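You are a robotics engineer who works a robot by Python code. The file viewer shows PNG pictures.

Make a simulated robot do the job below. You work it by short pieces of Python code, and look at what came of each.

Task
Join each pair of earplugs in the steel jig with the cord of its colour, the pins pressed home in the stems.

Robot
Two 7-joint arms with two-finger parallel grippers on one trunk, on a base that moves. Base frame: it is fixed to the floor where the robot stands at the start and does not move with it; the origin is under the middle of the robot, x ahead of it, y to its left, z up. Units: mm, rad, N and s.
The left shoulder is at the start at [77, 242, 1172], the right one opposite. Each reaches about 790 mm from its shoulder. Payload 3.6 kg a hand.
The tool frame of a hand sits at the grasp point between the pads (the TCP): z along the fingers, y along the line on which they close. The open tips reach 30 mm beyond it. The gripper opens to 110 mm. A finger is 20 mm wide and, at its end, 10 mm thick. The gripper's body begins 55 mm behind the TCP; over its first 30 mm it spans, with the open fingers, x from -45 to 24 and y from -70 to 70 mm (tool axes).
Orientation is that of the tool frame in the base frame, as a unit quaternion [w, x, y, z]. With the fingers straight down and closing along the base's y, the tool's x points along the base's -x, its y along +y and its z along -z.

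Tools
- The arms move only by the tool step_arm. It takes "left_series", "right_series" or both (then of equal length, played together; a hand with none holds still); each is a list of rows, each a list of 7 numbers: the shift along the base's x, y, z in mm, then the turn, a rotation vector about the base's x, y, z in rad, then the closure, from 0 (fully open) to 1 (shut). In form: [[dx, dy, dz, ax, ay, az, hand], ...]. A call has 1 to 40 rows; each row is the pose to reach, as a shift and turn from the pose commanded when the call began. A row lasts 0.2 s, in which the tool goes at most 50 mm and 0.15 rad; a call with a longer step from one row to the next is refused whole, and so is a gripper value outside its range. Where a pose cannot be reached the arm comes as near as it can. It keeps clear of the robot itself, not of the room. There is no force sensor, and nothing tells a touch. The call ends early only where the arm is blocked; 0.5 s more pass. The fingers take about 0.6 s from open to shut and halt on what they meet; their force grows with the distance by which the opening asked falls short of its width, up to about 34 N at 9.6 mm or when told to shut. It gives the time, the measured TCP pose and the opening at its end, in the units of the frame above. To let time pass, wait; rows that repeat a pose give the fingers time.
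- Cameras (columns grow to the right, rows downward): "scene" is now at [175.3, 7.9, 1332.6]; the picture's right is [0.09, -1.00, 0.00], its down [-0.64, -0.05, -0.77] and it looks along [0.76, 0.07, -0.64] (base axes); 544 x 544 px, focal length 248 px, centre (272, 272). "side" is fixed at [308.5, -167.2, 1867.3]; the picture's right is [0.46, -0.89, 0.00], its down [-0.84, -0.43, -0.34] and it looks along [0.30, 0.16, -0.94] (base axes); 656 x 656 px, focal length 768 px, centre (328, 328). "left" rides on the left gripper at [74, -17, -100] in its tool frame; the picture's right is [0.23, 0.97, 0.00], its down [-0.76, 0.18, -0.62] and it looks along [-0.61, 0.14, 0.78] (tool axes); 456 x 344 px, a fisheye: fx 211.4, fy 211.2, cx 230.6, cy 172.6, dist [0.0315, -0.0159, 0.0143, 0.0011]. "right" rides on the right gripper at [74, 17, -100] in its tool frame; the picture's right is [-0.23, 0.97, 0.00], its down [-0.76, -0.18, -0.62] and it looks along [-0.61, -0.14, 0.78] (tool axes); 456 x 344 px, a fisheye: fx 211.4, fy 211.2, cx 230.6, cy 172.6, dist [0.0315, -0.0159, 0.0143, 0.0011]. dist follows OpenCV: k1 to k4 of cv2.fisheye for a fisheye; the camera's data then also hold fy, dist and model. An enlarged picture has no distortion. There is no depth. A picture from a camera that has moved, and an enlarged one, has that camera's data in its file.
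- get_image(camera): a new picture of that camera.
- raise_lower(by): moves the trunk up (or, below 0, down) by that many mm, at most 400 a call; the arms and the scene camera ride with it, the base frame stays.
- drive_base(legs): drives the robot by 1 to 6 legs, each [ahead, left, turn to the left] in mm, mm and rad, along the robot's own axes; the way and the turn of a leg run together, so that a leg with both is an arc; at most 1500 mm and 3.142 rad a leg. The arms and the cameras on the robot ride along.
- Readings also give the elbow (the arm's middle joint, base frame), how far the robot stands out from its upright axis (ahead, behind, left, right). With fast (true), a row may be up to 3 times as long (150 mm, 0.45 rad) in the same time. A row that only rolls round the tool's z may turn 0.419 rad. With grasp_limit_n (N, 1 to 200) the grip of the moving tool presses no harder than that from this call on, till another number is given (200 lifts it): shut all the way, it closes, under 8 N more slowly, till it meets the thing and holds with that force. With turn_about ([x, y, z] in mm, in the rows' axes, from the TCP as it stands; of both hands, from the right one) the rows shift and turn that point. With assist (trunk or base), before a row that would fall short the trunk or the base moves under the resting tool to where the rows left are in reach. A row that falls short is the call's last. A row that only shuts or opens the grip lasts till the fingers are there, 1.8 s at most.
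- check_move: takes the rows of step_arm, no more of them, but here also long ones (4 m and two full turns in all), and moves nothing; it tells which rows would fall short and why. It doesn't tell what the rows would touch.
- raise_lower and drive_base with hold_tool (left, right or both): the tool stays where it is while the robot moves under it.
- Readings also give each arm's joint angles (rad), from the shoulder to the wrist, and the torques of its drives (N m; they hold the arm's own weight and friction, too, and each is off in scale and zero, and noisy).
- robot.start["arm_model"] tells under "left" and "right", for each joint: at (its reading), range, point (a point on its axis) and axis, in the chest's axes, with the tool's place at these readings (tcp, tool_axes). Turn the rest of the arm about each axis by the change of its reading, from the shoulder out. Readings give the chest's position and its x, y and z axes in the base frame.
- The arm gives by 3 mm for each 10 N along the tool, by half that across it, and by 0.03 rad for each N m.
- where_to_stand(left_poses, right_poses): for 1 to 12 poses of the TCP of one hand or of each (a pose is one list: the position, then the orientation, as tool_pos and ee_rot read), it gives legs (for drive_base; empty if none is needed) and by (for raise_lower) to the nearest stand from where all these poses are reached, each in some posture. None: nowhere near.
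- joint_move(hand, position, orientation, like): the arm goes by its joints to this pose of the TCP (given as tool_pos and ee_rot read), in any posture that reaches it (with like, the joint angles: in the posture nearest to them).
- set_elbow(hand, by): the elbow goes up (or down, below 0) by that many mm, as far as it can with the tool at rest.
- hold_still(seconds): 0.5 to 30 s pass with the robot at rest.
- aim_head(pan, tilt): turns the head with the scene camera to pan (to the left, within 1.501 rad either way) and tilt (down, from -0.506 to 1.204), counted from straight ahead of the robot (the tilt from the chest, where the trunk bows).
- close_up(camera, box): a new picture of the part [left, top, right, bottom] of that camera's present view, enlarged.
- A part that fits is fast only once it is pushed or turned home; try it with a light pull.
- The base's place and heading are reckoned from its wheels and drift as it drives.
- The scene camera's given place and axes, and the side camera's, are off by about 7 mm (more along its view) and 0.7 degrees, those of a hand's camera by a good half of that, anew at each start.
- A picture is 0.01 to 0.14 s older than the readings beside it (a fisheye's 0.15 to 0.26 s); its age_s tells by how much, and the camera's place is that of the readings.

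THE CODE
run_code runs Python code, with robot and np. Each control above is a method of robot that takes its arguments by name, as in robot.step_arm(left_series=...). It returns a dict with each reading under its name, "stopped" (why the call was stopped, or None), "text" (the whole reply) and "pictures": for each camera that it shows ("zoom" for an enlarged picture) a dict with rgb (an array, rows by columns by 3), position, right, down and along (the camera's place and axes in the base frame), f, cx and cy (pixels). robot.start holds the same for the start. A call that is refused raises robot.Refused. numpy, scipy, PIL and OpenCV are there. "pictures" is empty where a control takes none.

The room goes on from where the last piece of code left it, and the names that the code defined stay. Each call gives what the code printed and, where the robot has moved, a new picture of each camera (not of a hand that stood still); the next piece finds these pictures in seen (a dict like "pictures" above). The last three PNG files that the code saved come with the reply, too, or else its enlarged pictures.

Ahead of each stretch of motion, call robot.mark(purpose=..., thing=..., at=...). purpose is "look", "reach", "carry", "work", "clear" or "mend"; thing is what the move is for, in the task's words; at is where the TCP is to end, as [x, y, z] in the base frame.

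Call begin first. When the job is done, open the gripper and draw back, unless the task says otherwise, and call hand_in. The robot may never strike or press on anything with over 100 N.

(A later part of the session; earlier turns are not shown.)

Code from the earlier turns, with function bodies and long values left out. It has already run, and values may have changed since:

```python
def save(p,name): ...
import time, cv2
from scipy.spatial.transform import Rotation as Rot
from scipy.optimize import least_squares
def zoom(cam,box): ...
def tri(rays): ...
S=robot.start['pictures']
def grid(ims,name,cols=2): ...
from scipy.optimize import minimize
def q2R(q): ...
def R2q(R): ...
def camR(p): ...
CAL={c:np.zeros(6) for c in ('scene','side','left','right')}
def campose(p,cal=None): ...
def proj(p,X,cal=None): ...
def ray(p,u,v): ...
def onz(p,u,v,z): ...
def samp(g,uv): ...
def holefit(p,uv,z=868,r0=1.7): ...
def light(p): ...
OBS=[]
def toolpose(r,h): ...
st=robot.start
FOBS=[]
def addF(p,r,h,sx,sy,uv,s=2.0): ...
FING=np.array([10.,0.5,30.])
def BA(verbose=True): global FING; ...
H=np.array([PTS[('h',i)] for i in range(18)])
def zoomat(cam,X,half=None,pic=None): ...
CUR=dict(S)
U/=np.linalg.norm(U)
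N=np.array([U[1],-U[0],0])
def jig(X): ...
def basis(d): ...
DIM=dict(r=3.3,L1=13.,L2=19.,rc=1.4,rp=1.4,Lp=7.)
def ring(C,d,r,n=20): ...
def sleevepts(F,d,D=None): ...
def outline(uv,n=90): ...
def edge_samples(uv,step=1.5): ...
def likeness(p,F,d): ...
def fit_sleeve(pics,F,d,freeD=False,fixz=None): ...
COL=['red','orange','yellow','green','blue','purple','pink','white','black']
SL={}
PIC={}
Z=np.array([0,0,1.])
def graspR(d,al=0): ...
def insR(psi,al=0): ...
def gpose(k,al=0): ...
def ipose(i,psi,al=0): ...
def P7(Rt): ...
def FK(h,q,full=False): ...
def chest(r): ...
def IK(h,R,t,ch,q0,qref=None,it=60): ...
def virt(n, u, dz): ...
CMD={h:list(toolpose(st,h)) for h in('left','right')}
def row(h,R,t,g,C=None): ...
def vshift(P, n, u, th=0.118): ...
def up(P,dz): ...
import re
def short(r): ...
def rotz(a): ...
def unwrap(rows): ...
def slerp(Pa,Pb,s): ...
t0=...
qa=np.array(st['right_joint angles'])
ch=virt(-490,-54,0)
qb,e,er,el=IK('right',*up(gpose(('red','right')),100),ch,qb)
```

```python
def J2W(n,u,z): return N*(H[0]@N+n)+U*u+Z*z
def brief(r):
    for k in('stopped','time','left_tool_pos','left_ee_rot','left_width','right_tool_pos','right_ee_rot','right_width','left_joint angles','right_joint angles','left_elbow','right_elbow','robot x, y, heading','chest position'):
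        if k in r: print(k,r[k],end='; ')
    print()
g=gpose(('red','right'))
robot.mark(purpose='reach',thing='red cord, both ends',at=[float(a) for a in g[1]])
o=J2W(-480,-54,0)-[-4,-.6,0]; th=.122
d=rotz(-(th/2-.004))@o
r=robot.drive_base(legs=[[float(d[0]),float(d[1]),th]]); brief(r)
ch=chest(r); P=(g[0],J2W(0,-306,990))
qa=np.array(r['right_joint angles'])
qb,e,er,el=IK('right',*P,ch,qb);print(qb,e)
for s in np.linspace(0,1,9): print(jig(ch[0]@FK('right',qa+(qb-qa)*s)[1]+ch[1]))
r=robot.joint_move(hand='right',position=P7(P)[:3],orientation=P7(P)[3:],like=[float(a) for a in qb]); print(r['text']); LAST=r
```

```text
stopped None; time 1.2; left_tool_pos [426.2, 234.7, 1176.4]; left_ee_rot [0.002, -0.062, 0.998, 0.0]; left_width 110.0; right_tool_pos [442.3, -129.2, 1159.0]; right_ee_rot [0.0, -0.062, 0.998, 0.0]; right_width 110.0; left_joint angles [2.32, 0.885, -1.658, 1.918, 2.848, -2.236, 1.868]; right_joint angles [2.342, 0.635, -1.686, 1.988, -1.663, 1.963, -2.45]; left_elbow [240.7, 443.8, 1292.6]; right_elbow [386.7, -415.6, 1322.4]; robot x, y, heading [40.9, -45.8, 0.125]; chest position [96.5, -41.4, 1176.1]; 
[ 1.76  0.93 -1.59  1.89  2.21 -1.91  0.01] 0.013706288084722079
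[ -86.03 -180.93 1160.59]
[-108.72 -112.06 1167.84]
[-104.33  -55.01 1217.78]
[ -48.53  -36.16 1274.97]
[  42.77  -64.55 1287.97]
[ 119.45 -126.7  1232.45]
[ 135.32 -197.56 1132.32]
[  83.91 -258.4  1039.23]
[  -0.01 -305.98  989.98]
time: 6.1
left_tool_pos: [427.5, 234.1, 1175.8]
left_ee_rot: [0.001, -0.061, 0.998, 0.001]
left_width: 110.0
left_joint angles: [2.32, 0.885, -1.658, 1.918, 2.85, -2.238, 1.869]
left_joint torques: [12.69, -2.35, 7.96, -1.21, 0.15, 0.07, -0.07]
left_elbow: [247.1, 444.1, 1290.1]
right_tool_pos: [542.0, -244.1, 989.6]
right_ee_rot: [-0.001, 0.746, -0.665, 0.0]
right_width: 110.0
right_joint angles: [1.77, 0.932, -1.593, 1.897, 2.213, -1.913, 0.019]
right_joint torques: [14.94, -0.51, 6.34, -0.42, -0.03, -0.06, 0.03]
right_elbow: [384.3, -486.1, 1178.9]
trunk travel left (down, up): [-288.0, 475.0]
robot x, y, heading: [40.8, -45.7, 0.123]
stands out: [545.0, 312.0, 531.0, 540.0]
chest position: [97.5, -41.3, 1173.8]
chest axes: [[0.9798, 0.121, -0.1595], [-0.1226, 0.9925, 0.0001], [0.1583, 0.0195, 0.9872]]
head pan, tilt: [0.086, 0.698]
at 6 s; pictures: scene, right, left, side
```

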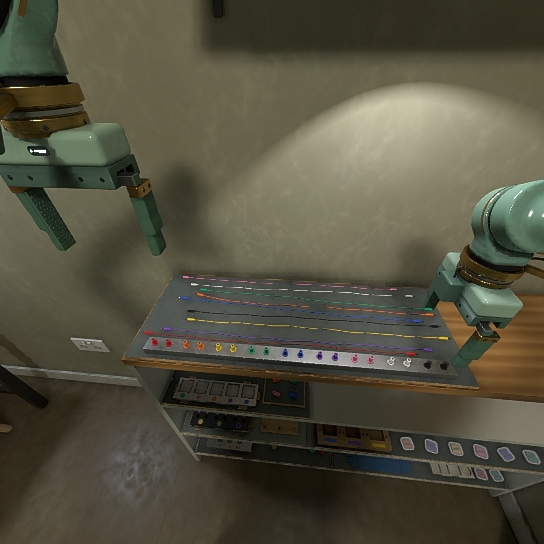

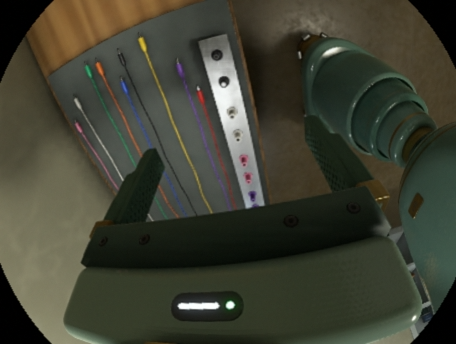

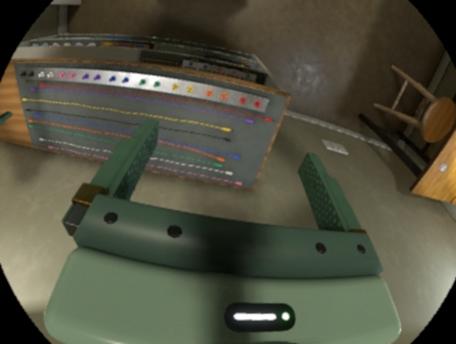

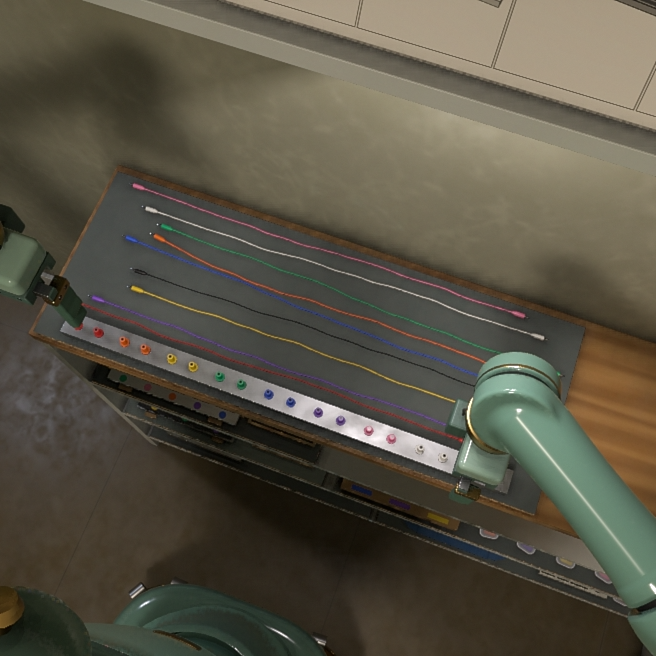

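```python
def snap(cams=('scene','side','left','right')):
    out={}
    for c in cams:
        r=robot.get_image(camera=c); p=r['pictures'][c]; p['cam']=c; out[c]=p; CUR[c]=p
    return r
r=snap(); print(r['text']); print(r.keys())
for h in ('left','right'):
    R,t=toolpose(LAST,h); p=CUR[h]
    print(h,np.round(R.T@(p['position']-t),2).tolist(),np.round(R.T@camR(p),4).T.tolist(), p['position'], seen[h]['position'])
print(CUR['scene']['position'],seen['scene']['position'])
def mark_pts(p,X,col=(255,0,255)):
    im=p['rgb'].copy()
    for u,v in np.atleast_2d(proj(p,X)):
        cv2.circle(im,(int((u-.5)*16),int((v-.5)*16)),24,col,-1,cv2.LINE_AA,4)
    return im
ALL=np.vstack([H]+[SL[k][0] for k in SL])
ps=[zoomat('right',H[16]),zoomat('right',H[13]),zoomat('scene',H[1]),zoomat('scene',H[15])]
grid([mark_pts(p,ALL) for p in ps],'a.png')
```

```text
taken
dict_keys(['stopped', 'text', 'taken', 'pictures'])
left [73.19, -18.31, -100.39] [[0.2281, 0.9736, 0.0035], [-0.7619, 0.1807, -0.6219], [-0.6062, 0.1393, 0.7831]] [ 356.9  206.8 1276. ] [ 356.9  206.8 1276. ]
right [72.97, 15.42, -99.72] [[-0.2258, 0.9742, -0.0009], [-0.7639, -0.1776, -0.6205], [-0.6046, -0.1394, 0.7842]] [ 534.9 -318.5 1089.2] [ 534.9 -318.5 1089.2]
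[ 213.5  -19.6 1332.2] [ 213.5  -19.6 1332.2]
at 6 s; pictures: a.png
```

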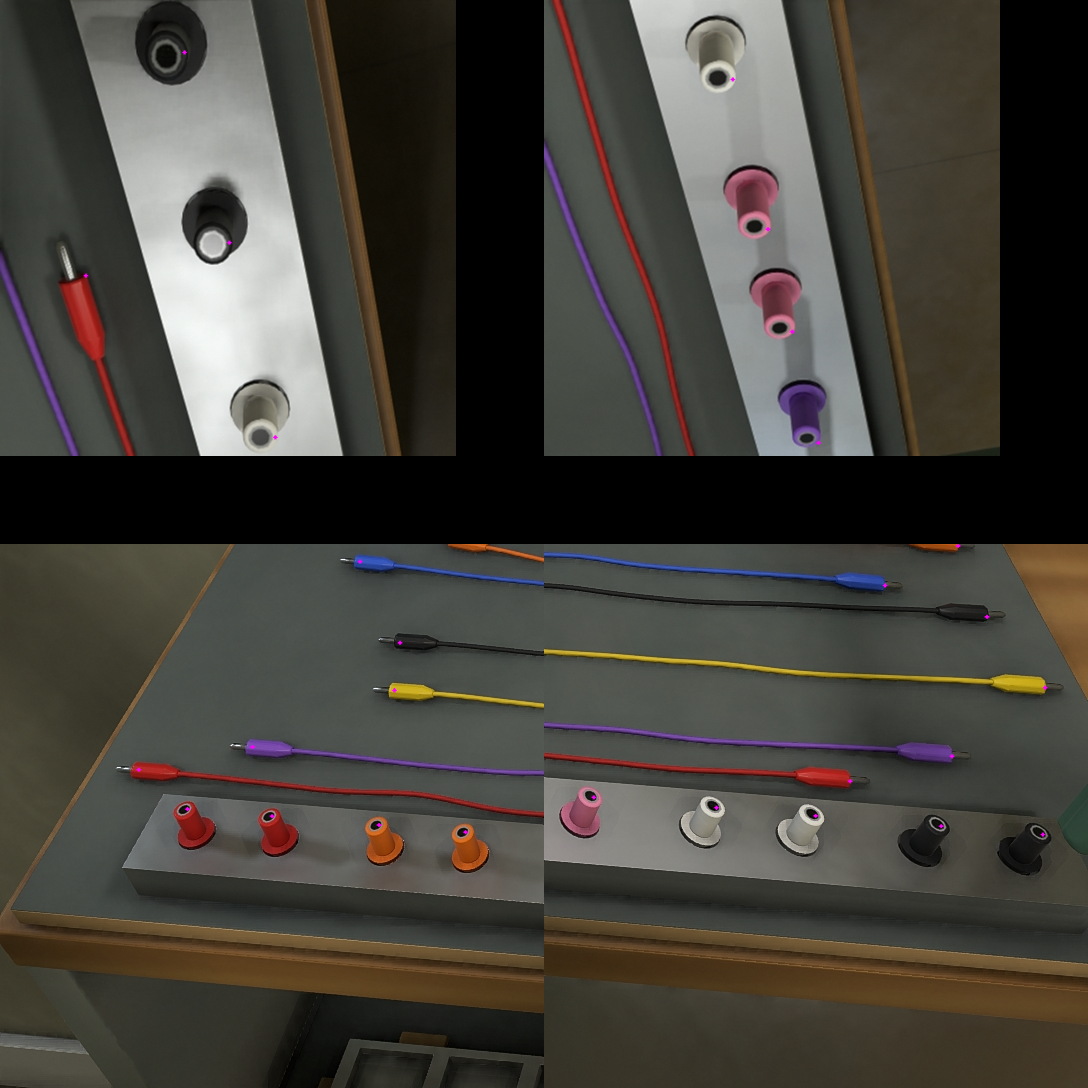

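```python
MN={}
for h,s in(('left',1),('right',-1)):
    al=np.array([-.6069,s*.1408,.7822]);al/=np.linalg.norm(al); rt=np.array([s*.1408,.6069,0]);rt/=np.linalg.norm(rt)
    MN[h]=(np.array([rt,np.cross(al,rt),al]).T,np.array([73.6,-s*17,-100.1]))
def tool_from_cam(p):
    Rm,tm=MN[p['cam']]; R=camR(p)@Rm.T; return R,np.array(p['position'])-R@tm
def vid(p): return (p['cam'],)+tuple(np.round(p['position'],1))
def shiftfit(p,F,d,rng_px=0):
    # 2D shift of the sleeve outline -> pixel of the sleeve's middle
    off=np.zeros(2)
    R,o=campose(p); dist=(F-o)@R[:,2]; k=p['f']/dist
    for it in range(2):
        Fx=F+R[:,:2]@off/k; g=likeness(p,Fx,d); P,Nn,W=edge_samples(proj(p,sleevepts(F,d)))
        def f(x,e): return -((samp(g,P+x-Nn*e*k)-samp(g,P+x+Nn*e*k))*W).sum()/W.sum()
        for e in(1.5,.5):
            s=minimize(f,off,args=(e,),method='Nelder-Mead',options=dict(initial_simplex=[off,off+[e*k,0],off+[0,e*k]],xatol=.03,fatol=1e-3));off=s.x
    return proj(p,F-8*d)+off,-s.fun,off/k
DIM.update(r=3.25,L1=13.15,L2=18.3)
OB=[(o[0],o[1],o[2],.35,0) for o in OBS]   # pic,key,uv,sigma,stand
for k,pics in PIC.items():
    if k[0]=='black': continue
    for p in pics:
        uv,sc,off=shiftfit(p,*SL[k])
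        if sc>.4 and np.abs(off).max()<1.5: OB.append((light(p),('s',)+k,uv,.7,0))
def inside(p,uv,m=25): return m<uv[0]<p['rgb'].shape[1]-m and m<uv[1]<p['rgb'].shape[0]-m
def observe(cam,holes,sleeves,stand,shift=np.zeros(3),show=None):
    ims=[]
    for i in holes:
        p=zoomat(cam,H[i]+shift); uv=proj(p,H[i]+shift); x,s=holefit(p,uv,z=H[i][2],r0=1.78)
        ok=s>22 and abs(x[2]-1.78)<.3; print('h',i,(x[:2]-uv),round(x[2],2),round(s),ok,end=' | ')
        if ok: OB.append((light(p),('h',i),x[:2],.4,stand))
    for k in sleeves:
        F,d=SL[k]; p=zoomat(cam,F+shift-8*d); uv,sc,off=shiftfit(p,F+shift,d); ok=sc>.45; print(k[0],off,round(sc,2),ok,end=' | ')
        if ok: OB.append((light(p),('s',)+k,uv,.9 if cam in('left','right') else .7,stand))
    print()
NB=[c for c in COL if c!='black']
observe('scene',range(18),[(c,h) for c in NB for h in('left','right')],1,shift=U*1.2)
observe('right',[17,15,14,13,12,11],[(c,'right') for c in NB],1,shift=N*3.5)
```

```text
h 0 [-0.14  0.84] 1.78 78 True | h 1 [-0.05  0.59] 1.79 81 True | h 2 [0.11 0.48] 1.8 81 True | h 3 [0.27 0.35] 1.8 82 True | h 4 [0.3  0.18] 1.82 82 True | h 5 [0.44 0.11] 1.82 81 True | h 6 [ 0.44 -0.09] 1.79 78 True | h 7 [ 0.52 -0.19] 1.8 73 True | h 8 [ 0.58 -0.44] 1.81 75 True | h 9 [ 0.51 -0.58] 1.81 71 True | h 10 [ 0.49 -0.81] 1.81 69 True | h 11 [ 0.47 -0.94] 1.82 75 True | h 12 [ 0.49 -1.  ] 1.84 83 True | h 13 [ 0.45 -1.16] 1.83 90 True | h 14 [ 0.43 -1.4 ] 1.89 97 True | h 15 [ 0.36 -1.54] 1.88 96 True | h 16 [ 0.12 -1.73] 1.78 82 True | h 17 [ 0.01 -1.75] 1.77 68 True | red [-0.19  0.3 ] 0.7 True | red [ 0.01 -0.62] 0.73 True | orange [-0.06 -0.01] 0.6 True | orange [-0.3  -0.64] 0.61 True | yellow [0.08 0.19] 0.59 True | yellow [-0.34 -0.59] 0.61 True | green [-0.16  0.01] 0.58 True | green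 [-0.29 -0.65] 0.57 True | blue [-0.19  0.08] 0.62 True | blue [-0.21 -0.61] 0.7 True | purple [-0.08  0.23] 0.7 True | purple [-0.18 -0.64] 0.74 True | pink [-0.13  0.09] 0.52 True | pink [-0.47 -0.43] 0.54 True | white [-0.34  0.07] 0.54 True | white [-0.34 -0.4 ] 0.48 True | 
h 17 [ 1.36 -1.18] 1.82 87 True | h 15 [ 1.3  -3.83] 1.95 64 True | h 14 [ 1.25 -4.81] 1.89 89 True | h 13 [ 1.83 -5.31] 1.83 81 True | h 12 [ 1.29 -6.18] 1.84 84 True | h 11 [ 1.36 -6.55] 1.8 67 True | red [ 0.41 -0.05] 0.79 True | orange [0.56 0.66] 0.67 True | yellow [0.41 0.41] 0.75 True | green [0.55 0.71] 0.65 True | blue [0.68 0.53] 0.81 True | purple [0.38 0.15] 0.88 True | pink [1.08 1.05] 0.58 True | white [0.57 0.6 ] 0.53 True |
at 6 s; pictures: 251_zoom.png, 252_zoom.png, 253_zoom.png
```

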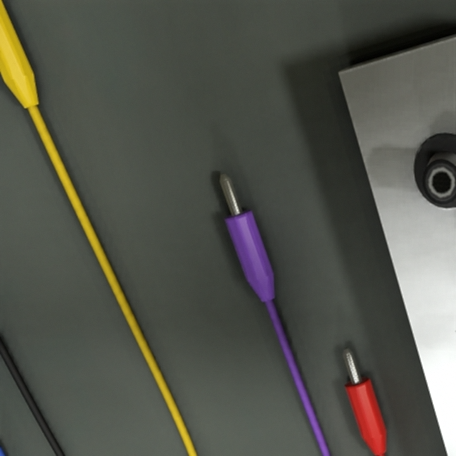

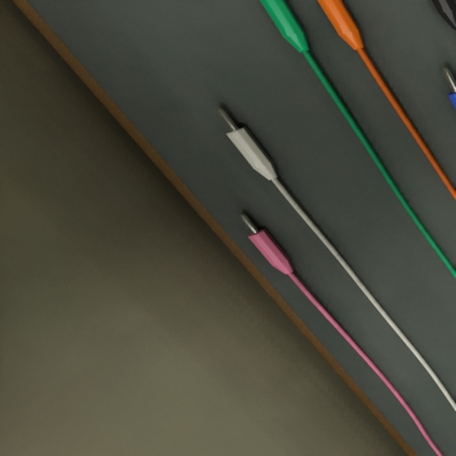

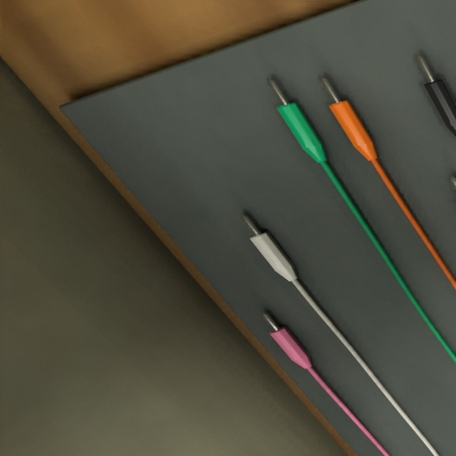

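```python
FO=[] # own-camera fingertip obs: (pic, sx, sy, halfwidth, uv, sigma)
FS=[] # scene-camera fingertip obs
for p,R,t,sx,sy,w,uv,s in FOBS:
    if p['cam']=='scene':
        h='left' if t[1]>0 else 'right'; FS.append((p,*tool_from_cam(S[h]),sx,sy,w,uv,6.))
    else: FO.append((p,sx,sy,w,uv,1.5))
def mount(h,cal=None):
    c=(cal or CAL)[h]; Rm,tm=MN[h]; return Rm@Rot.from_rotvec(c[3:]).as_matrix(),tm+Rm@c[:3]
def pin_uv(p,Y): return np.stack([p['f']*Y[...,0]/Y[...,2]+p['cx'],p['f']*Y[...,1]/Y[...,2]+p['cy']],-1)
def projT(p,X,cal=None):
    R,t=mount(p['cam'],cal); return pin_uv(p,(np.asarray(X,float)-t)@R)
VD={}; DR={}
HP=np.r_[H[0],0.1185,32.,40.]
def holes_of(hp):
    s=np.array([(i//2)*(hp[4]+hp[5])+(i%2)*hp[4] for i in range(18)]); u=np.array([-np.sin(hp[3]),np.cos(hp[3]),0]); return hp[:3]-np.outer(s,u)
def BA2(cur,fixscale=False):
    global FING,HP,H,U,N,ZS
    cams=['scene','side','left','right']
    views=sorted({vid(o[0]) for o in OB if o[0]['cam']!='side'}); stands=sorted({o[4] for o in OB}-{cur})
    sk=sorted({o[1] for o in OB if o[1][0]=='s'}); 
    groups={}
    for o in OB: groups.setdefault((vid(o[0]),o[4]),[]).append(o)
    G=[]
    for (v,stn),os_ in groups.items():
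        p=os_[0][0]; idx=[o[1][1] if o[1][0]=='h' else 18+sk.index(o[1]) for o in os_]
        G.append((v,stn,camR(p),np.array(p['position']),np.array(idx),np.array([[o[0]['f'],o[0]['cx'],o[0]['cy'],*o[2],o[3]] for o in os_])))
    sc=np.array([1,1,1,.01,.01,.01])
    x0=np.concatenate([CAL[c]/sc for c in cams]+[FING,HP/[1,1,1,.01,1,1],[np.mean([SL[k[1:]][0][2] for k in sk])]]+[(SL[k[1:]][0]-8*SL[k[1:]][1])[:2] for k in sk]+[VD.get(v,np.zeros(6))/sc for v in views]+[np.zeros(3) for s in stands])
    def un(x):
        cal={c:x[6*i:6*i+6]*sc for i,c in enumerate(cams)}; fg=x[24:27]; hp=x[27:33]*[1,1,1,.01,1,1]; a=34+2*len(sk); b=a+6*len(views)
        P=np.vstack([holes_of(hp),np.c_[x[34:a].reshape(-1,2),np.full(len(sk),x[33])]])
        return cal,fg,hp,P,dict(zip(views,x[a:b].reshape(-1,6)*sc)),dict(zip(stands,x[b:].reshape(-1,3)*[1,1,.01]))
    def res(x,split=False):
        cal,fg,hp,P,vd,dr=un(x); r1=[]
        for v,stn,R,o,idx,a in G:
            c=cal[v[0]]+vd.get(v,0); X=P[idx]
            if stn in dr: X=(X-[500,0,0])@rotz(dr[stn][2]).T+[500+dr[stn][0],dr[stn][1],0]
            Y=(X-(o+R@c[:3]))@(R@Rot.from_rotvec(c[3:]).as_matrix())
            r1.append(((a[:,:1]*Y[:,:2]/Y[:,2:]+a[:,1:3]-a[:,3:5])/a[:,5:]).ravel())
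        r2=[(projT(p,[sx*fg[0],sy*(w+fg[1]),fg[2]],cal)-uv)/s for p,sx,sy,w,uv,s in FO]
        r2+=[(proj(p,t+R@[sx*fg[0],sy*(w+fg[1]),fg[2]],cal)-uv)/s for p,R,t,sx,sy,w,uv,s in FS]
        r3=[cal[c]/(np.array([5,5,10,.009,.009,.009])*(1 if c in('scene','side') else .6)) for c in cams]+[(fg-[10,.5,30])/[.5,.7,.3]]
        r3+=[vd[v]/[.5,.5,.5,.0015,.0015,.0015] for v in views]+[dr[s]/[4,4,.006] for s in stands]
        if fixscale: r3.append((hp[4:]-[32,40])/.01)
        if split: return r1,r2,r3
        return np.concatenate(r1+r2+r3)
    s=least_squares(res,x0,loss='soft_l1',f_scale=2.0)
    cal,FING,HP,P,vd,dr=un(s.x); CAL.update(cal); VD.update(vd); DR.update(dr); H=P[:18]
    U=np.array([-np.sin(HP[3]),np.cos(HP[3]),0]); N=np.array([U[1],-U[0],0]); ZS=s.x[33]
    for k,X in zip(sk,P[18:]): d=SL[k[1:]][1]; SL[k[1:]]=(X+8*d,d)
    r1,r2,r3=res(s.x,True); sd=np.sqrt(np.diag(np.linalg.inv(s.jac.T@s.jac)))
    for i,c in enumerate(cams): print(c,CAL[c][:3],np.degrees(CAL[c][3:]),'sd',sd[6*i:6*i+3])
    print('fing',FING,sd[24:27],'HP',HP.round(4).tolist(),sd[27:33],'zs',ZS,sd[33],'drift',{k:v*[1,1,1000] for k,v in dr.items()})
    for g,r in zip(G,r1): print(g[0],g[1],len(r)//2,'rms',round(float(np.sqrt((r**2).mean())),2),vd.get(g[0],np.zeros(6))*[1,1,1,1e3,1e3,1e3])
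    print('finger res',np.array(r2).T)
t0=time.time(); BA2(1); print(time.time()-t0)
```

```text
scene [-3.04  3.58 14.66] [ 0.06 -0.68  0.06] sd [0.48 0.52 0.38]
side [1.78 1.15 1.14] [-0.    0.22  0.31] sd [0.93 1.41 1.03]
left [-2.41 -3.23 -3.25] [ 0.18 -0.03 -0.19] sd [0.29 0.38 0.57]
right [ 0.76 -0.72 -4.15] [-0.09  0.02  0.16] sd [0.25 0.3  0.56]
fing [ 9.74  0.75 29.97] [0.07 0.18 0.3 ] HP [478.3096, 311.6737, 862.2663, 0.1198, 32.0788, 40.1112] [0.78 0.85 0.77 0.13 0.05 0.06] zs 832.191647286497 0.852778895471671 drift {0: array([ 0.09, -1.46, -2.58])}
('scene', np.float64(175.3), np.float64(7.9), np.float64(1332.6)) 0 33 rms 0.14 [-0.08  0.03 -0.04 -0.09 -0.02  0.08]
('left', np.float64(345.0), np.float64(216.6), np.float64(1276.1)) 0 26 rms 0.18 [ 0.33 -0.01 -0.37  0.04  0.42  1.05]
('right', np.float64(315.8), np.float64(-112.6), np.float64(1259.3)) 0 25 rms 0.24 [-0.21  0.06  0.67  0.13 -0.54 -0.5 ]
('side', np.float64(308.5), np.float64(-167.2), np.float64(1867.3)) 0 29 rms 0.18 [0. 0. 0. 0. 0. 0.]
('scene', np.float64(213.5), np.float64(-19.6), np.float64(1332.2)) 1 34 rms 0.15 [-0.02 -0.02  0.26  0.13 -0.74 -0.57]
('right', np.float64(534.9), np.float64(-318.5), np.float64(1089.2)) 1 14 rms 0.36 [ 0.18  0.09 -0.3  -0.63  0.48  0.86]
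finger res [[ 0.01  0.   -0.35  0.09 -0.78  0.57  0.24 -0.    0.05  0.09 -0.28 -0.03  0.18  0.12]
 [ 0.27  0.52 -0.29 -0.63  0.14 -0.16  0.05 -0.18 -0.13 -0.1  -0.17  0.35  0.33 -0.3 ]]
2.62998628616333
at 6 s; pictures: none, as the robot has not moved
```

```python
BA2(1,True)
from scipy.interpolate import PchipInterpolator
HANDS=('left','right')
r=snap(('left','right'))
CMD={'left':list(tool_from_cam(CUR['left'])),'right':[P[0],P[1]]}
GR={'left':0.,'right':0.}
def clo(w): return float(np.clip(1-w/110,0,1))
def curve(h,wps,start=None):
    """wps: list of (R,t,g). Smooth curve through them, densely sampled; returns samples and cost."""
    R0,t0,g0=start or (*CMD[h],GR[h]); pts=[(R0,t0,g0)]+list(wps)
    V=np.array([np.r_[jig(t),Rot.from_matrix(R@R0.T).as_rotvec(),g] for R,t,g in pts])
    return R0,V
def plan(W,v=38.,w=.125,nmin=2,times=None):
    """W: hand -> waypoints (same count). Returns hand -> list of (R,t,g) rows."""
    C={h:curve(h,W[h]) for h in W}
    seg=np.max([np.maximum(np.linalg.norm(np.diff(V[:,:3],axis=0),axis=1)/v,np.linalg.norm(np.diff(V[:,3:6],axis=0),axis=1)/w) for R0,V in C.values()],0)
    seg=np.maximum(seg,.3)
    if times is not None: seg=np.maximum(seg,times)
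    T=np.r_[0,np.cumsum(seg)]; n=max(nmin,int(np.ceil(T[-1]))+1)
    while True:
        s=np.arange(1,n+1)/n; e=min(.5,1.5/n)
        a=np.where(s<e,s**2/(2*e),np.where(s>1-e,1-e-(1-s)**2/(2*e),s-e/2))/(1-e)
        out={};ok=True
        for h,(R0,V) in C.items():
            Y=PchipInterpolator(T,V)(np.clip(a,0,1)*T[-1]); D=np.diff(np.vstack([V[:1],Y]),axis=0)
            if np.linalg.norm(D[:,:3],axis=1).max()>48 or np.linalg.norm(D[:,3:6],axis=1).max()>.145: ok=False
            out[h]=[(Rot.from_rotvec(y[3:6]).as_matrix()@R0,J2W(*y[:3]),float(np.clip(y[6],0,1))) for y in Y]
        if ok: return out
        n+=1
def series(pl): return {h+'_series':unwrap([row(h,*x) for x in pl[h]]) for h in pl}
def check(pl): return robot.check_move(**series(pl))['text']
def run(pl,**kw):
    global LAST
    r=robot.step_arm(**series(pl),**kw); LAST=r
    for c,p in r['pictures'].items(): p['cam']=c; CUR[c]=p
    for h in pl: CMD[h]=[pl[h][-1][0],pl[h][-1][1]]; GR[h]=pl[h][-1][2]
    print('rows',len(list(pl.values())[0]),'stopped',r['stopped'],'t',r['time'])
    for h in pl:
        R,t=toolpose(r,h); Rc_,tc_=tool_from_cam(CUR[h])
        print(h,'cmd',jig(CMD[h][1]),'read-cmd',jig(t)-jig(CMD[h][1]),'cam-cmd',jig(tc_)-jig(CMD[h][1]),'rot mrad',1e3*Rot.from_matrix(Rc_@CMD[h][0].T).as_rotvec(),'w',r[h+'_width'],'q',np.array(r[h+'_joint angles']),'elb',jig(r[h+'_elbow']).round())
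    if r['stopped'] or 'short' in r['text']: print(r['text'])
    return r
def zmat(): return ZS-3.0
def gpose(k,hover=0.,back=12.):
    F,d=SL[k];R=graspR(d); t=F-d*back; t[2]=zmat()+30+hover; return R,t
W={}
for h in HANDS:
    g=gpose(('red',h),22); W[h]=[(*up(g,35),clo(10)),(*g,clo(10))]
pl=plan(W); print(len(pl['left']),check(pl))
robot.mark(purpose='reach',thing='red cord, both ends',at=[float(a) for a in gpose(('red','left'))[1]])
r=run(pl)
ps=[zoomat(h,SL[('red',h)][0]) for h in HANDS]
grid([mark_pts(p,np.vstack([H]+[SL[k][0] for k in SL])) for p in ps],'a.png')
```

```text
scene [-2.8   3.55 14.78] [ 0.05 -0.71  0.05] sd [0.47 0.52 0.38]
side [1.53 1.26 2.7 ] [-0.01  0.2   0.29] sd [0.92 1.41 0.59]
left [-2.52 -3.22 -3.31] [ 0.18  0.   -0.19] sd [0.28 0.38 0.58]
right [ 0.82 -0.69 -4.22] [-0.09  0.    0.15] sd [0.25 0.31 0.56]
fing [ 9.74  0.78 29.97] [0.07 0.18 0.3 ] HP [478.0057, 310.3809, 863.3098, 0.12, 32.0013, 40.0021] [0.78 0.5  0.53 0.13 0.01 0.01] zs 833.3387582500646 0.5939677722112021 drift {0: array([-0.19, -0.91, -2.48])}
('scene', np.float64(175.3), np.float64(7.9), np.float64(1332.6)) 0 33 rms 0.15 [-0.21  0.    0.11 -0.02  0.18 -0.02]
('left', np.float64(345.0), np.float64(216.6), np.float64(1276.1)) 0 26 rms 0.19 [-0.02 -0.19 -0.45  0.31 -0.01  0.86]
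('right', np.float64(315.8), np.float64(-112.6), np.float64(1259.3)) 0 25 rms 0.24 [ 0.   -0.01  0.67  0.2  -0.15 -0.56]
('side', np.float64(308.5), np.float64(-167.2), np.float64(1867.3)) 0 29 rms 0.19 [0. 0. 0. 0. 0. 0.]
('scene', np.float64(213.5), np.float64(-19.6), np.float64(1332.2)) 1 34 rms 0.15 [ 0.27 -0.08  0.47  0.22 -0.35 -0.65]
('right', np.float64(534.9), np.float64(-318.5), np.float64(1089.2)) 1 14 rms 0.36 [ 0.49  0.47 -0.37 -1.09  0.82  0.86]
finger res [[ 0.11  0.05 -0.31  0.11 -0.83  0.5   0.13 -0.11 -0.16 -0.09 -0.47 -0.19  0.36  0.29]
 [ 0.27  0.52 -0.21 -0.58  0.05 -0.26  0.07 -0.18 -0.16 -0.13 -0.18  0.41  0.43 -0.23]]
23 every row is in reach
rows 23 stopped None t 11.8
left cmd [ 35.11 286.04 882.34] read-cmd [-0.26 -0.02  0.66] cam-cmd [ -94.06 -106.32  293.65] rot mrad [  -2.66   -0.13 1578.69] w 10.2 q [ 1.11  0.92 -1.    1.62  1.89 -2.01 -0.33] elb [-222.  422. 1062.]
right cmd [  34.66 -305.88  882.34] read-cmd [0.53 0.01 1.06] cam-cmd [-36.1   -1.01 106.64] rot mrad [-1.63 -0.12 -2.19] w 9.9 q [ 1.51  0.82 -1.58  1.67  1.93 -1.71 -0.18] elb [-171. -502. 1121.]
at 12 s; pictures: scene, right, left, side, a.png
```

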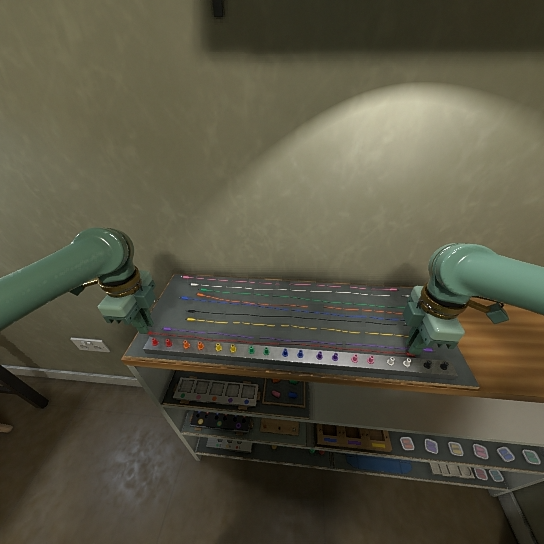

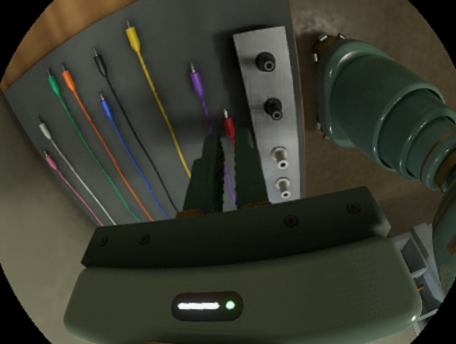

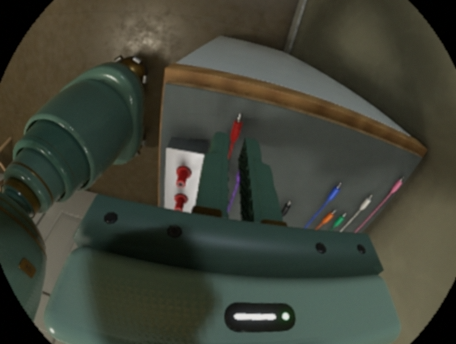

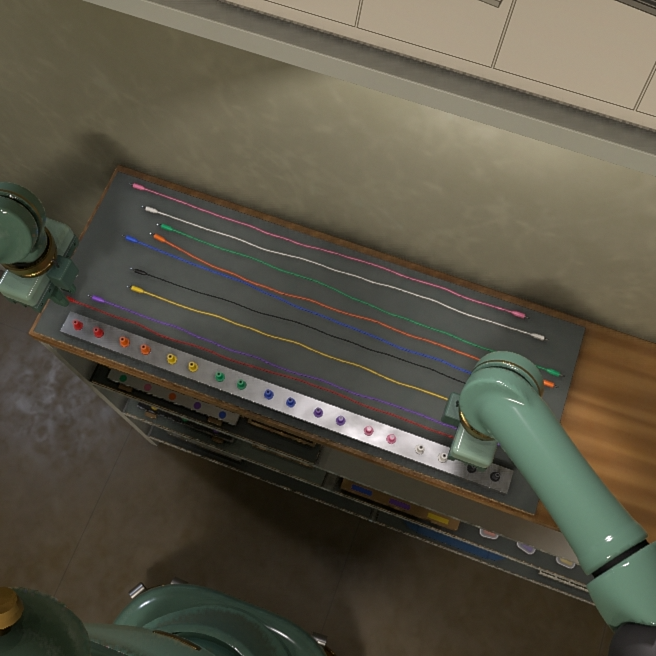

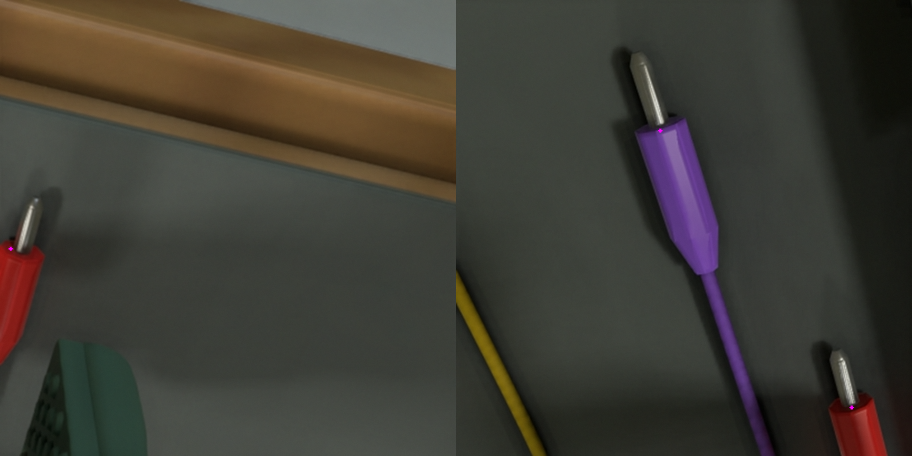

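```python
def report(r,hs=HANDS):
    for h in hs:
        R,t=toolpose(r,h); Rc_,tc_=tool_from_cam(CUR[h])
        print(h,'cmd',jig(CMD[h][1]),'read-cmd',jig(t)-jig(CMD[h][1]),'cam-cmd',jig(tc_)-jig(CMD[h][1]),'rot mrad',(1e3*Rot.from_matrix(Rc_@CMD[h][0].T).as_rotvec()).round(),'w',r[h+'_width'],'q',np.array(r[h+'_joint angles']),'elb',jig(r[h+'_elbow']).round())
def run(pl,**kw):
    global LAST
    r=robot.step_arm(**series(pl),**kw); LAST=r
    snap()
    for h in pl: CMD[h]=[pl[h][-1][0],pl[h][-1][1]]; GR[h]=pl[h][-1][2]
    print('rows',len(list(pl.values())[0]),'stopped',r['stopped'],'t',r['time'])
    report(r,list(pl))
    if r['stopped'] or 'short' in r['text']: print(r['text'])
    return r
snap(); report(LAST)
ZP={}
for h in HANDS:
    R,t=tool_from_cam(CUR[h]); ZP[h]=zoomat(h,t+R@[10,0,34],half=30)
def dots(im,uv,col=(255,0,255),rad=1.5):
    for u,v in np.atleast_2d(uv):
        if abs(u)<5000 and abs(v)<5000: cv2.circle(im,(int((u-.5)*16),int((v-.5)*16)),int(rad*16),col,-1,cv2.LINE_AA,4)
    return im
ims=[]
for h in HANDS:
    p=ZP[h]; w=LAST[h+'_width']/2
    im=mark_pts(p,SL[('red',h)][0]); uv=projT(p,[[FING[0],s*(w+FING[1]),FING[2]] for s in(-1,1)]); print(uv)
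    ims.append(cv2.resize(dots(im,uv,(0,255,255),1),None,fx=1.5,fy=1.5,interpolation=cv2.INTER_CUBIC))
grid(ims,'a.png')
```

```text
left cmd [ 35.11 286.04 882.34] read-cmd [-0.26 -0.02  0.66] cam-cmd [0.75 0.12 0.16] rot mrad [ 0.  4. -1.] w 10.2 q [ 1.11  0.92 -1.    1.62  1.89 -2.01 -0.33] elb [-222.  422. 1062.]
right cmd [  34.66 -305.88  882.34] read-cmd [0.53 0.01 1.06] cam-cmd [ 0.94 -0.49 -0.15] rot mrad [-1.  4. -3.] w 9.9 q [ 1.51  0.82 -1.58  1.67  1.93 -1.71 -0.18] elb [-171. -502. 1121.]
[[165.9  243.04]
 [286.78 268.63]]
[[170.92 268.05]
 [288.06 243.1 ]]
at 12 s; pictures: a.png
```

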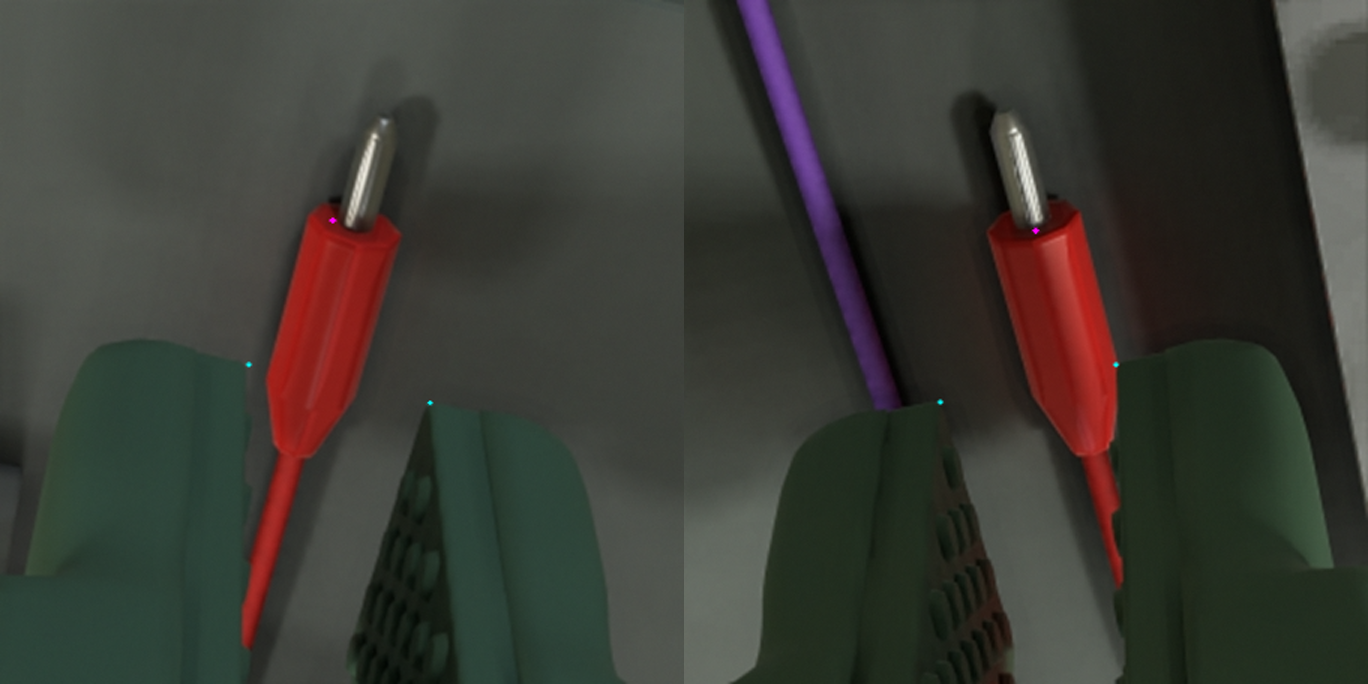

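```python
observe('left',[0,1],[(c,'left') for c in('red','blue','white','pink')],1,shift=N*.8)
observe('right',[17,16,15,14],[(c,'right') for c in NB],1)
for h,uvs in(('left',[(246.5/1.5,365/1.5),(430/1.5,402/1.5)]),('right',[((940-684)/1.5,402/1.5),((1116-684)/1.5,364/1.5)])):
    for sy,uv in zip((-1,1),uvs): FO.append((light(ZP[h]),1,sy,5.0,np.array(uv)+.33,1.5))
BA2(1,True)
def octa(C,d,r,ph=np.pi/8):
    a,b=basis(d); t=np.arange(8)*np.pi/4+ph; return C+r*(np.outer(np.cos(t),a)+np.outer(np.sin(t),b))
def sleevepts(F,d,D=None):
    D=D or DIM
    return np.vstack([octa(F,d,D['r']),octa(F-d*D['L1'],d,D['r']),octa(F-d*D['L2'],d,D['rc'])])
for h in HANDS:
    F,d=SL[('red',h)]; F2,d2,D,s=fit_sleeve([ZP[h]],F,d,True,ZS); R,t=tool_from_cam(CUR[h])
    print(h,jig(F),jig(F2),'in tool',R.T@(F2-t),R.T@d2,D,s)
for c,h in(('purple','right'),('yellow','right'),('blue','right')):
    F,d=SL[(c,h)]; print(fit_sleeve([zoomat(h,F-8*d)],F,d,True,ZS)[2:])
save(zoomat('right',H[15]),'a.png')
```

```text
h 0 [7.48 1.25] 1.85 81 True | h 1 [ 6.93 -0.68] 1.61 33 True | red [0.72 0.23] 0.88 True | blue [ 0.41 -0.16] 0.8 True | white [-0.3   1.87] 0.32 False | pink [-0.12 -0.14] 0.63 True | 
h 17 [-0.26 -5.02] 1.86 84 True | h 16 [-0.86 -4.66] 1.85 84 True | h 15 [-0.92 -3.75] 1.88 106 True | h 14 [-1.33 -3.57] 1.87 99 True | red [-0.15 -0.58] 0.83 True | orange [-0.06 -0.93] 0.77 True | yellow [-0.   -0.72] 0.89 True | green [ 0.02 -0.89] 0.72 True | blue [ 0.12 -0.6 ] 0.86 True | purple [ 0.13 -0.27] 0.93 True | pink [ 0.19 -0.73] 0.62 True | white [-0.92 -0.17] 0.41 False | 
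scene [-2.96  3.56 14.78] [ 0.06 -0.68  0.07] sd [0.42 0.48 0.34]
side [1.46 1.65 2.68] [0.   0.21 0.33] sd [0.8  1.19 0.47]
left [-2.45 -3.42 -3.55] [ 0.1  -0.02 -0.15] sd [0.22 0.34 0.37]
right [ 0.91 -0.67 -4.42] [-0.09 -0.03  0.16] sd [0.2  0.27 0.37]
fing [ 9.75  0.84 29.97] [0.06 0.08 0.3 ] HP [479.0531, 310.1603, 863.2733, 0.1184, 32.001, 40.0036] [0.46 0.32 0.42 0.09 0.01 0.01] zs 833.3175183954015 0.45183508330149813 drift {0: array([-0.79, -0.68, -1.56])}
('scene', np.float64(175.3), np.float64(7.9), np.float64(1332.6)) 0 33 rms 0.17 [-0.19  0.08  0.08 -0.02  0.17  0.08]
('left', np.float64(345.0), np.float64(216.6), np.float64(1276.1)) 0 26 rms 0.18 [-0.02 -0.21 -0.23  1.11  0.08  0.59]
('right', np.float64(315.8), np.float64(-112.6), np.float64(1259.3)) 0 25 rms 0.25 [-0.   -0.09  0.8   0.34  0.03 -0.32]
('side', np.float64(308.5), np.float64(-167.2), np.float64(1867.3)) 0 29 rms 0.27 [0. 0. 0. 0. 0. 0.]
('scene', np.float64(213.5), np.float64(-19.6), np.float64(1332.2)) 1 34 rms 0.18 [ 0.4  -0.24  0.86  0.47  0.34  0.02]
('right', np.float64(534.9), np.float64(-318.5), np.float64(1089.2)) 1 14 rms 0.35 [ 0.33  0.21 -0.33 -0.98  0.41  1.73]
('left', np.float64(484.4), np.float64(420.8), np.float64(982.7)) 1 5 rms 0.42 [-0.5  -0.01 -0.42 -0.89 -0.81  1.  ]
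('right', np.float64(571.9), np.float64(-313.6), np.float64(982.4)) 1 11 rms 0.51 [-0.08  0.23 -0.07 -0.14 -0.27 -0.63]
finger res [[ 0.    0.1  -0.37  0.12 -0.69  0.67  0.14 -0.03  0.96 -0.54 -0.79  0.58 -0.44 -0.34 -0.38 -0.27  0.48  0.36]
 [ 0.68  0.78 -0.46 -0.92  0.2  -0.19 -0.01 -0.27 -0.25  0.17  0.04 -0.05  0.03  0.02 -0.04  0.37  0.32 -0.36]]
left [ 35.14 298.55 833.32] [ 35.61 298.87 833.32] in tool [11.82  0.96 49.18] [1. 0. 0.] {'r': np.float64(3.3009110369244787), 'L1': np.float64(13.118022368930085), 'L2': np.float64(18.131286098993005), 'rc': 1.4, 'rp': 1.4, 'Lp': 7.0} 0.8060526572514328
right [  34.67 -317.45  833.32] [  34.47 -317.64  833.32] in tool [12.1   0.76 48.88] [ 1.   -0.01  0.  ] {'r': np.float64(3.3958996146209905), 'L1': np.float64(12.45761538357361), 'L2': np.float64(18.186678181471585), 'rc': 1.4, 'rp': 1.4, 'Lp': 7.0} 0.7887353889675426
({'r': np.float64(3.29698670870071), 'L1': np.float64(12.709079715263515), 'L2': np.float64(17.791523155847454), 'rc': 1.4, 'rp': 1.4, 'Lp': 7.0}, np.float64(0.8571949808853389))
({'r': np.float64(3.2312175919260815), 'L1': np.float64(13.285571669993402), 'L2': np.float64(18.38891733366601), 'rc': 1.4, 'rp': 1.4, 'Lp': 7.0}, np.float64(0.6640322991858665))
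({'r': np.float64(3.3551876285885003), 'L1': np.float64(12.864197173229972), 'L2': np.float64(18.219944398702115), 'rc': 1.4, 'rp': 1.4, 'Lp': 7.0}, np.float64(0.6165085882861631))
at 12 s; pictures: a.png
```

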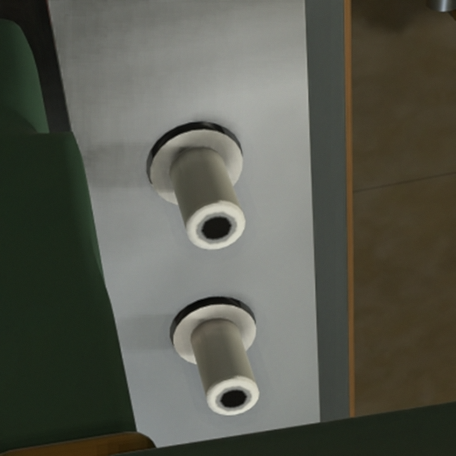

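```python
DIM.update(r=3.27,L1=13.,L2=18.1)
def sleeve_in_tool(h,key,show=True):
    F,d=SL[key]; p=zoomat(h,F-6*d,half=32)
    uv,sc,off=shiftfit(p,F,d); F1=onz(p,*uv,ZS)+8*d
    F2,d2,D,s=fit_sleeve([p],F1,d,False,ZS); R,t=tool_from_cam(CUR[h])
    im=p['rgb'].copy(); hh,_=outline(proj(p,sleevepts(F2,d2)))
    cv2.polylines(im,[((hh-.5)*16).astype(np.int32)],True,(0,255,255),1,cv2.LINE_AA,4)
    print(key,'map',jig(F),'seen',jig(F2),'in tool',R.T@(F2-t),R.T@d2,round(s,2))
    return F2,d2,im
def grasp_target(h,F,d,yoff=0.,back=12.,press=.5):
    Ra,ta=tool_from_cam(CUR[h]); Rg=graspR(d)
    tg=F-Rg@[back,yoff,27-press]
    # same displacement applied to the commanded pose; keep the commanded tilt, correct only yaw
    dyaw=Rot.from_matrix(Rg@Ra.T).as_rotvec()[2]
    tip_now=ta+Ra@[0,0,27]; tip_new=tg+Rg@[0,0,27]
    Rn=rotz(dyaw)@CMD[h][0]; return Rn,CMD[h][1]+CMD[h][0]@[0,0,27]+(tip_new-tip_now)-Rn@[0,0,27]
W={}
for h,yo in(('left',0),('right',-1.)):
    F,d,im=sleeve_in_tool(h,('red',h)); g=grasp_target(h,F,d,yo); print(jig(g[1])); W[h]=[(*up(g,10),clo(10)),(*g,clo(10))]
pl=plan(W,v=8); r=run(pl)
def tipzoom(h,half=30,at=(10,0,30)):
    R,t=tool_from_cam(CUR[h]); return zoomat(h,t+R@np.array(at,float),half=half)
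grid([tipzoom(h)['rgb'] for h in HANDS],'a.png')
```

```text
('red', 'left') map [ 35.14 298.55 833.32] seen [ 35.69 298.81 833.32] in tool [11.77  1.04 49.18] [1. 0. 0.] 0.8
[ 34.97 286.68 859.66]
('red', 'right') map [  34.67 -317.45  833.32] seen [  34.53 -317.75  833.32] in tool [12.2   0.69 48.88] [ 1.   -0.01  0.  ] 0.76
[  32.66 -305.24  859.97]
rows 4 stopped None t 12.9
left cmd [ 34.97 286.68 859.66] read-cmd [-1.57  2.06  2.54] cam-cmd [0.38 1.41 1.85] rot mrad [-2.  4.  1.] w 10.2 q [ 1.07  0.9  -1.    1.58  1.82 -1.96 -0.38] elb [-222.  417. 1053.]
right cmd [  32.66 -305.24  859.97] read-cmd [0.01 0.51 1.23] cam-cmd [0.68 0.45 2.2 ] rot mrad [ 1.  0. -1.] w 9.9 q [ 1.47  0.81 -1.58  1.65  1.87 -1.66 -0.21] elb [-172. -501. 1110.]
at 13 s; pictures: scene, right, left, side, a.png
```

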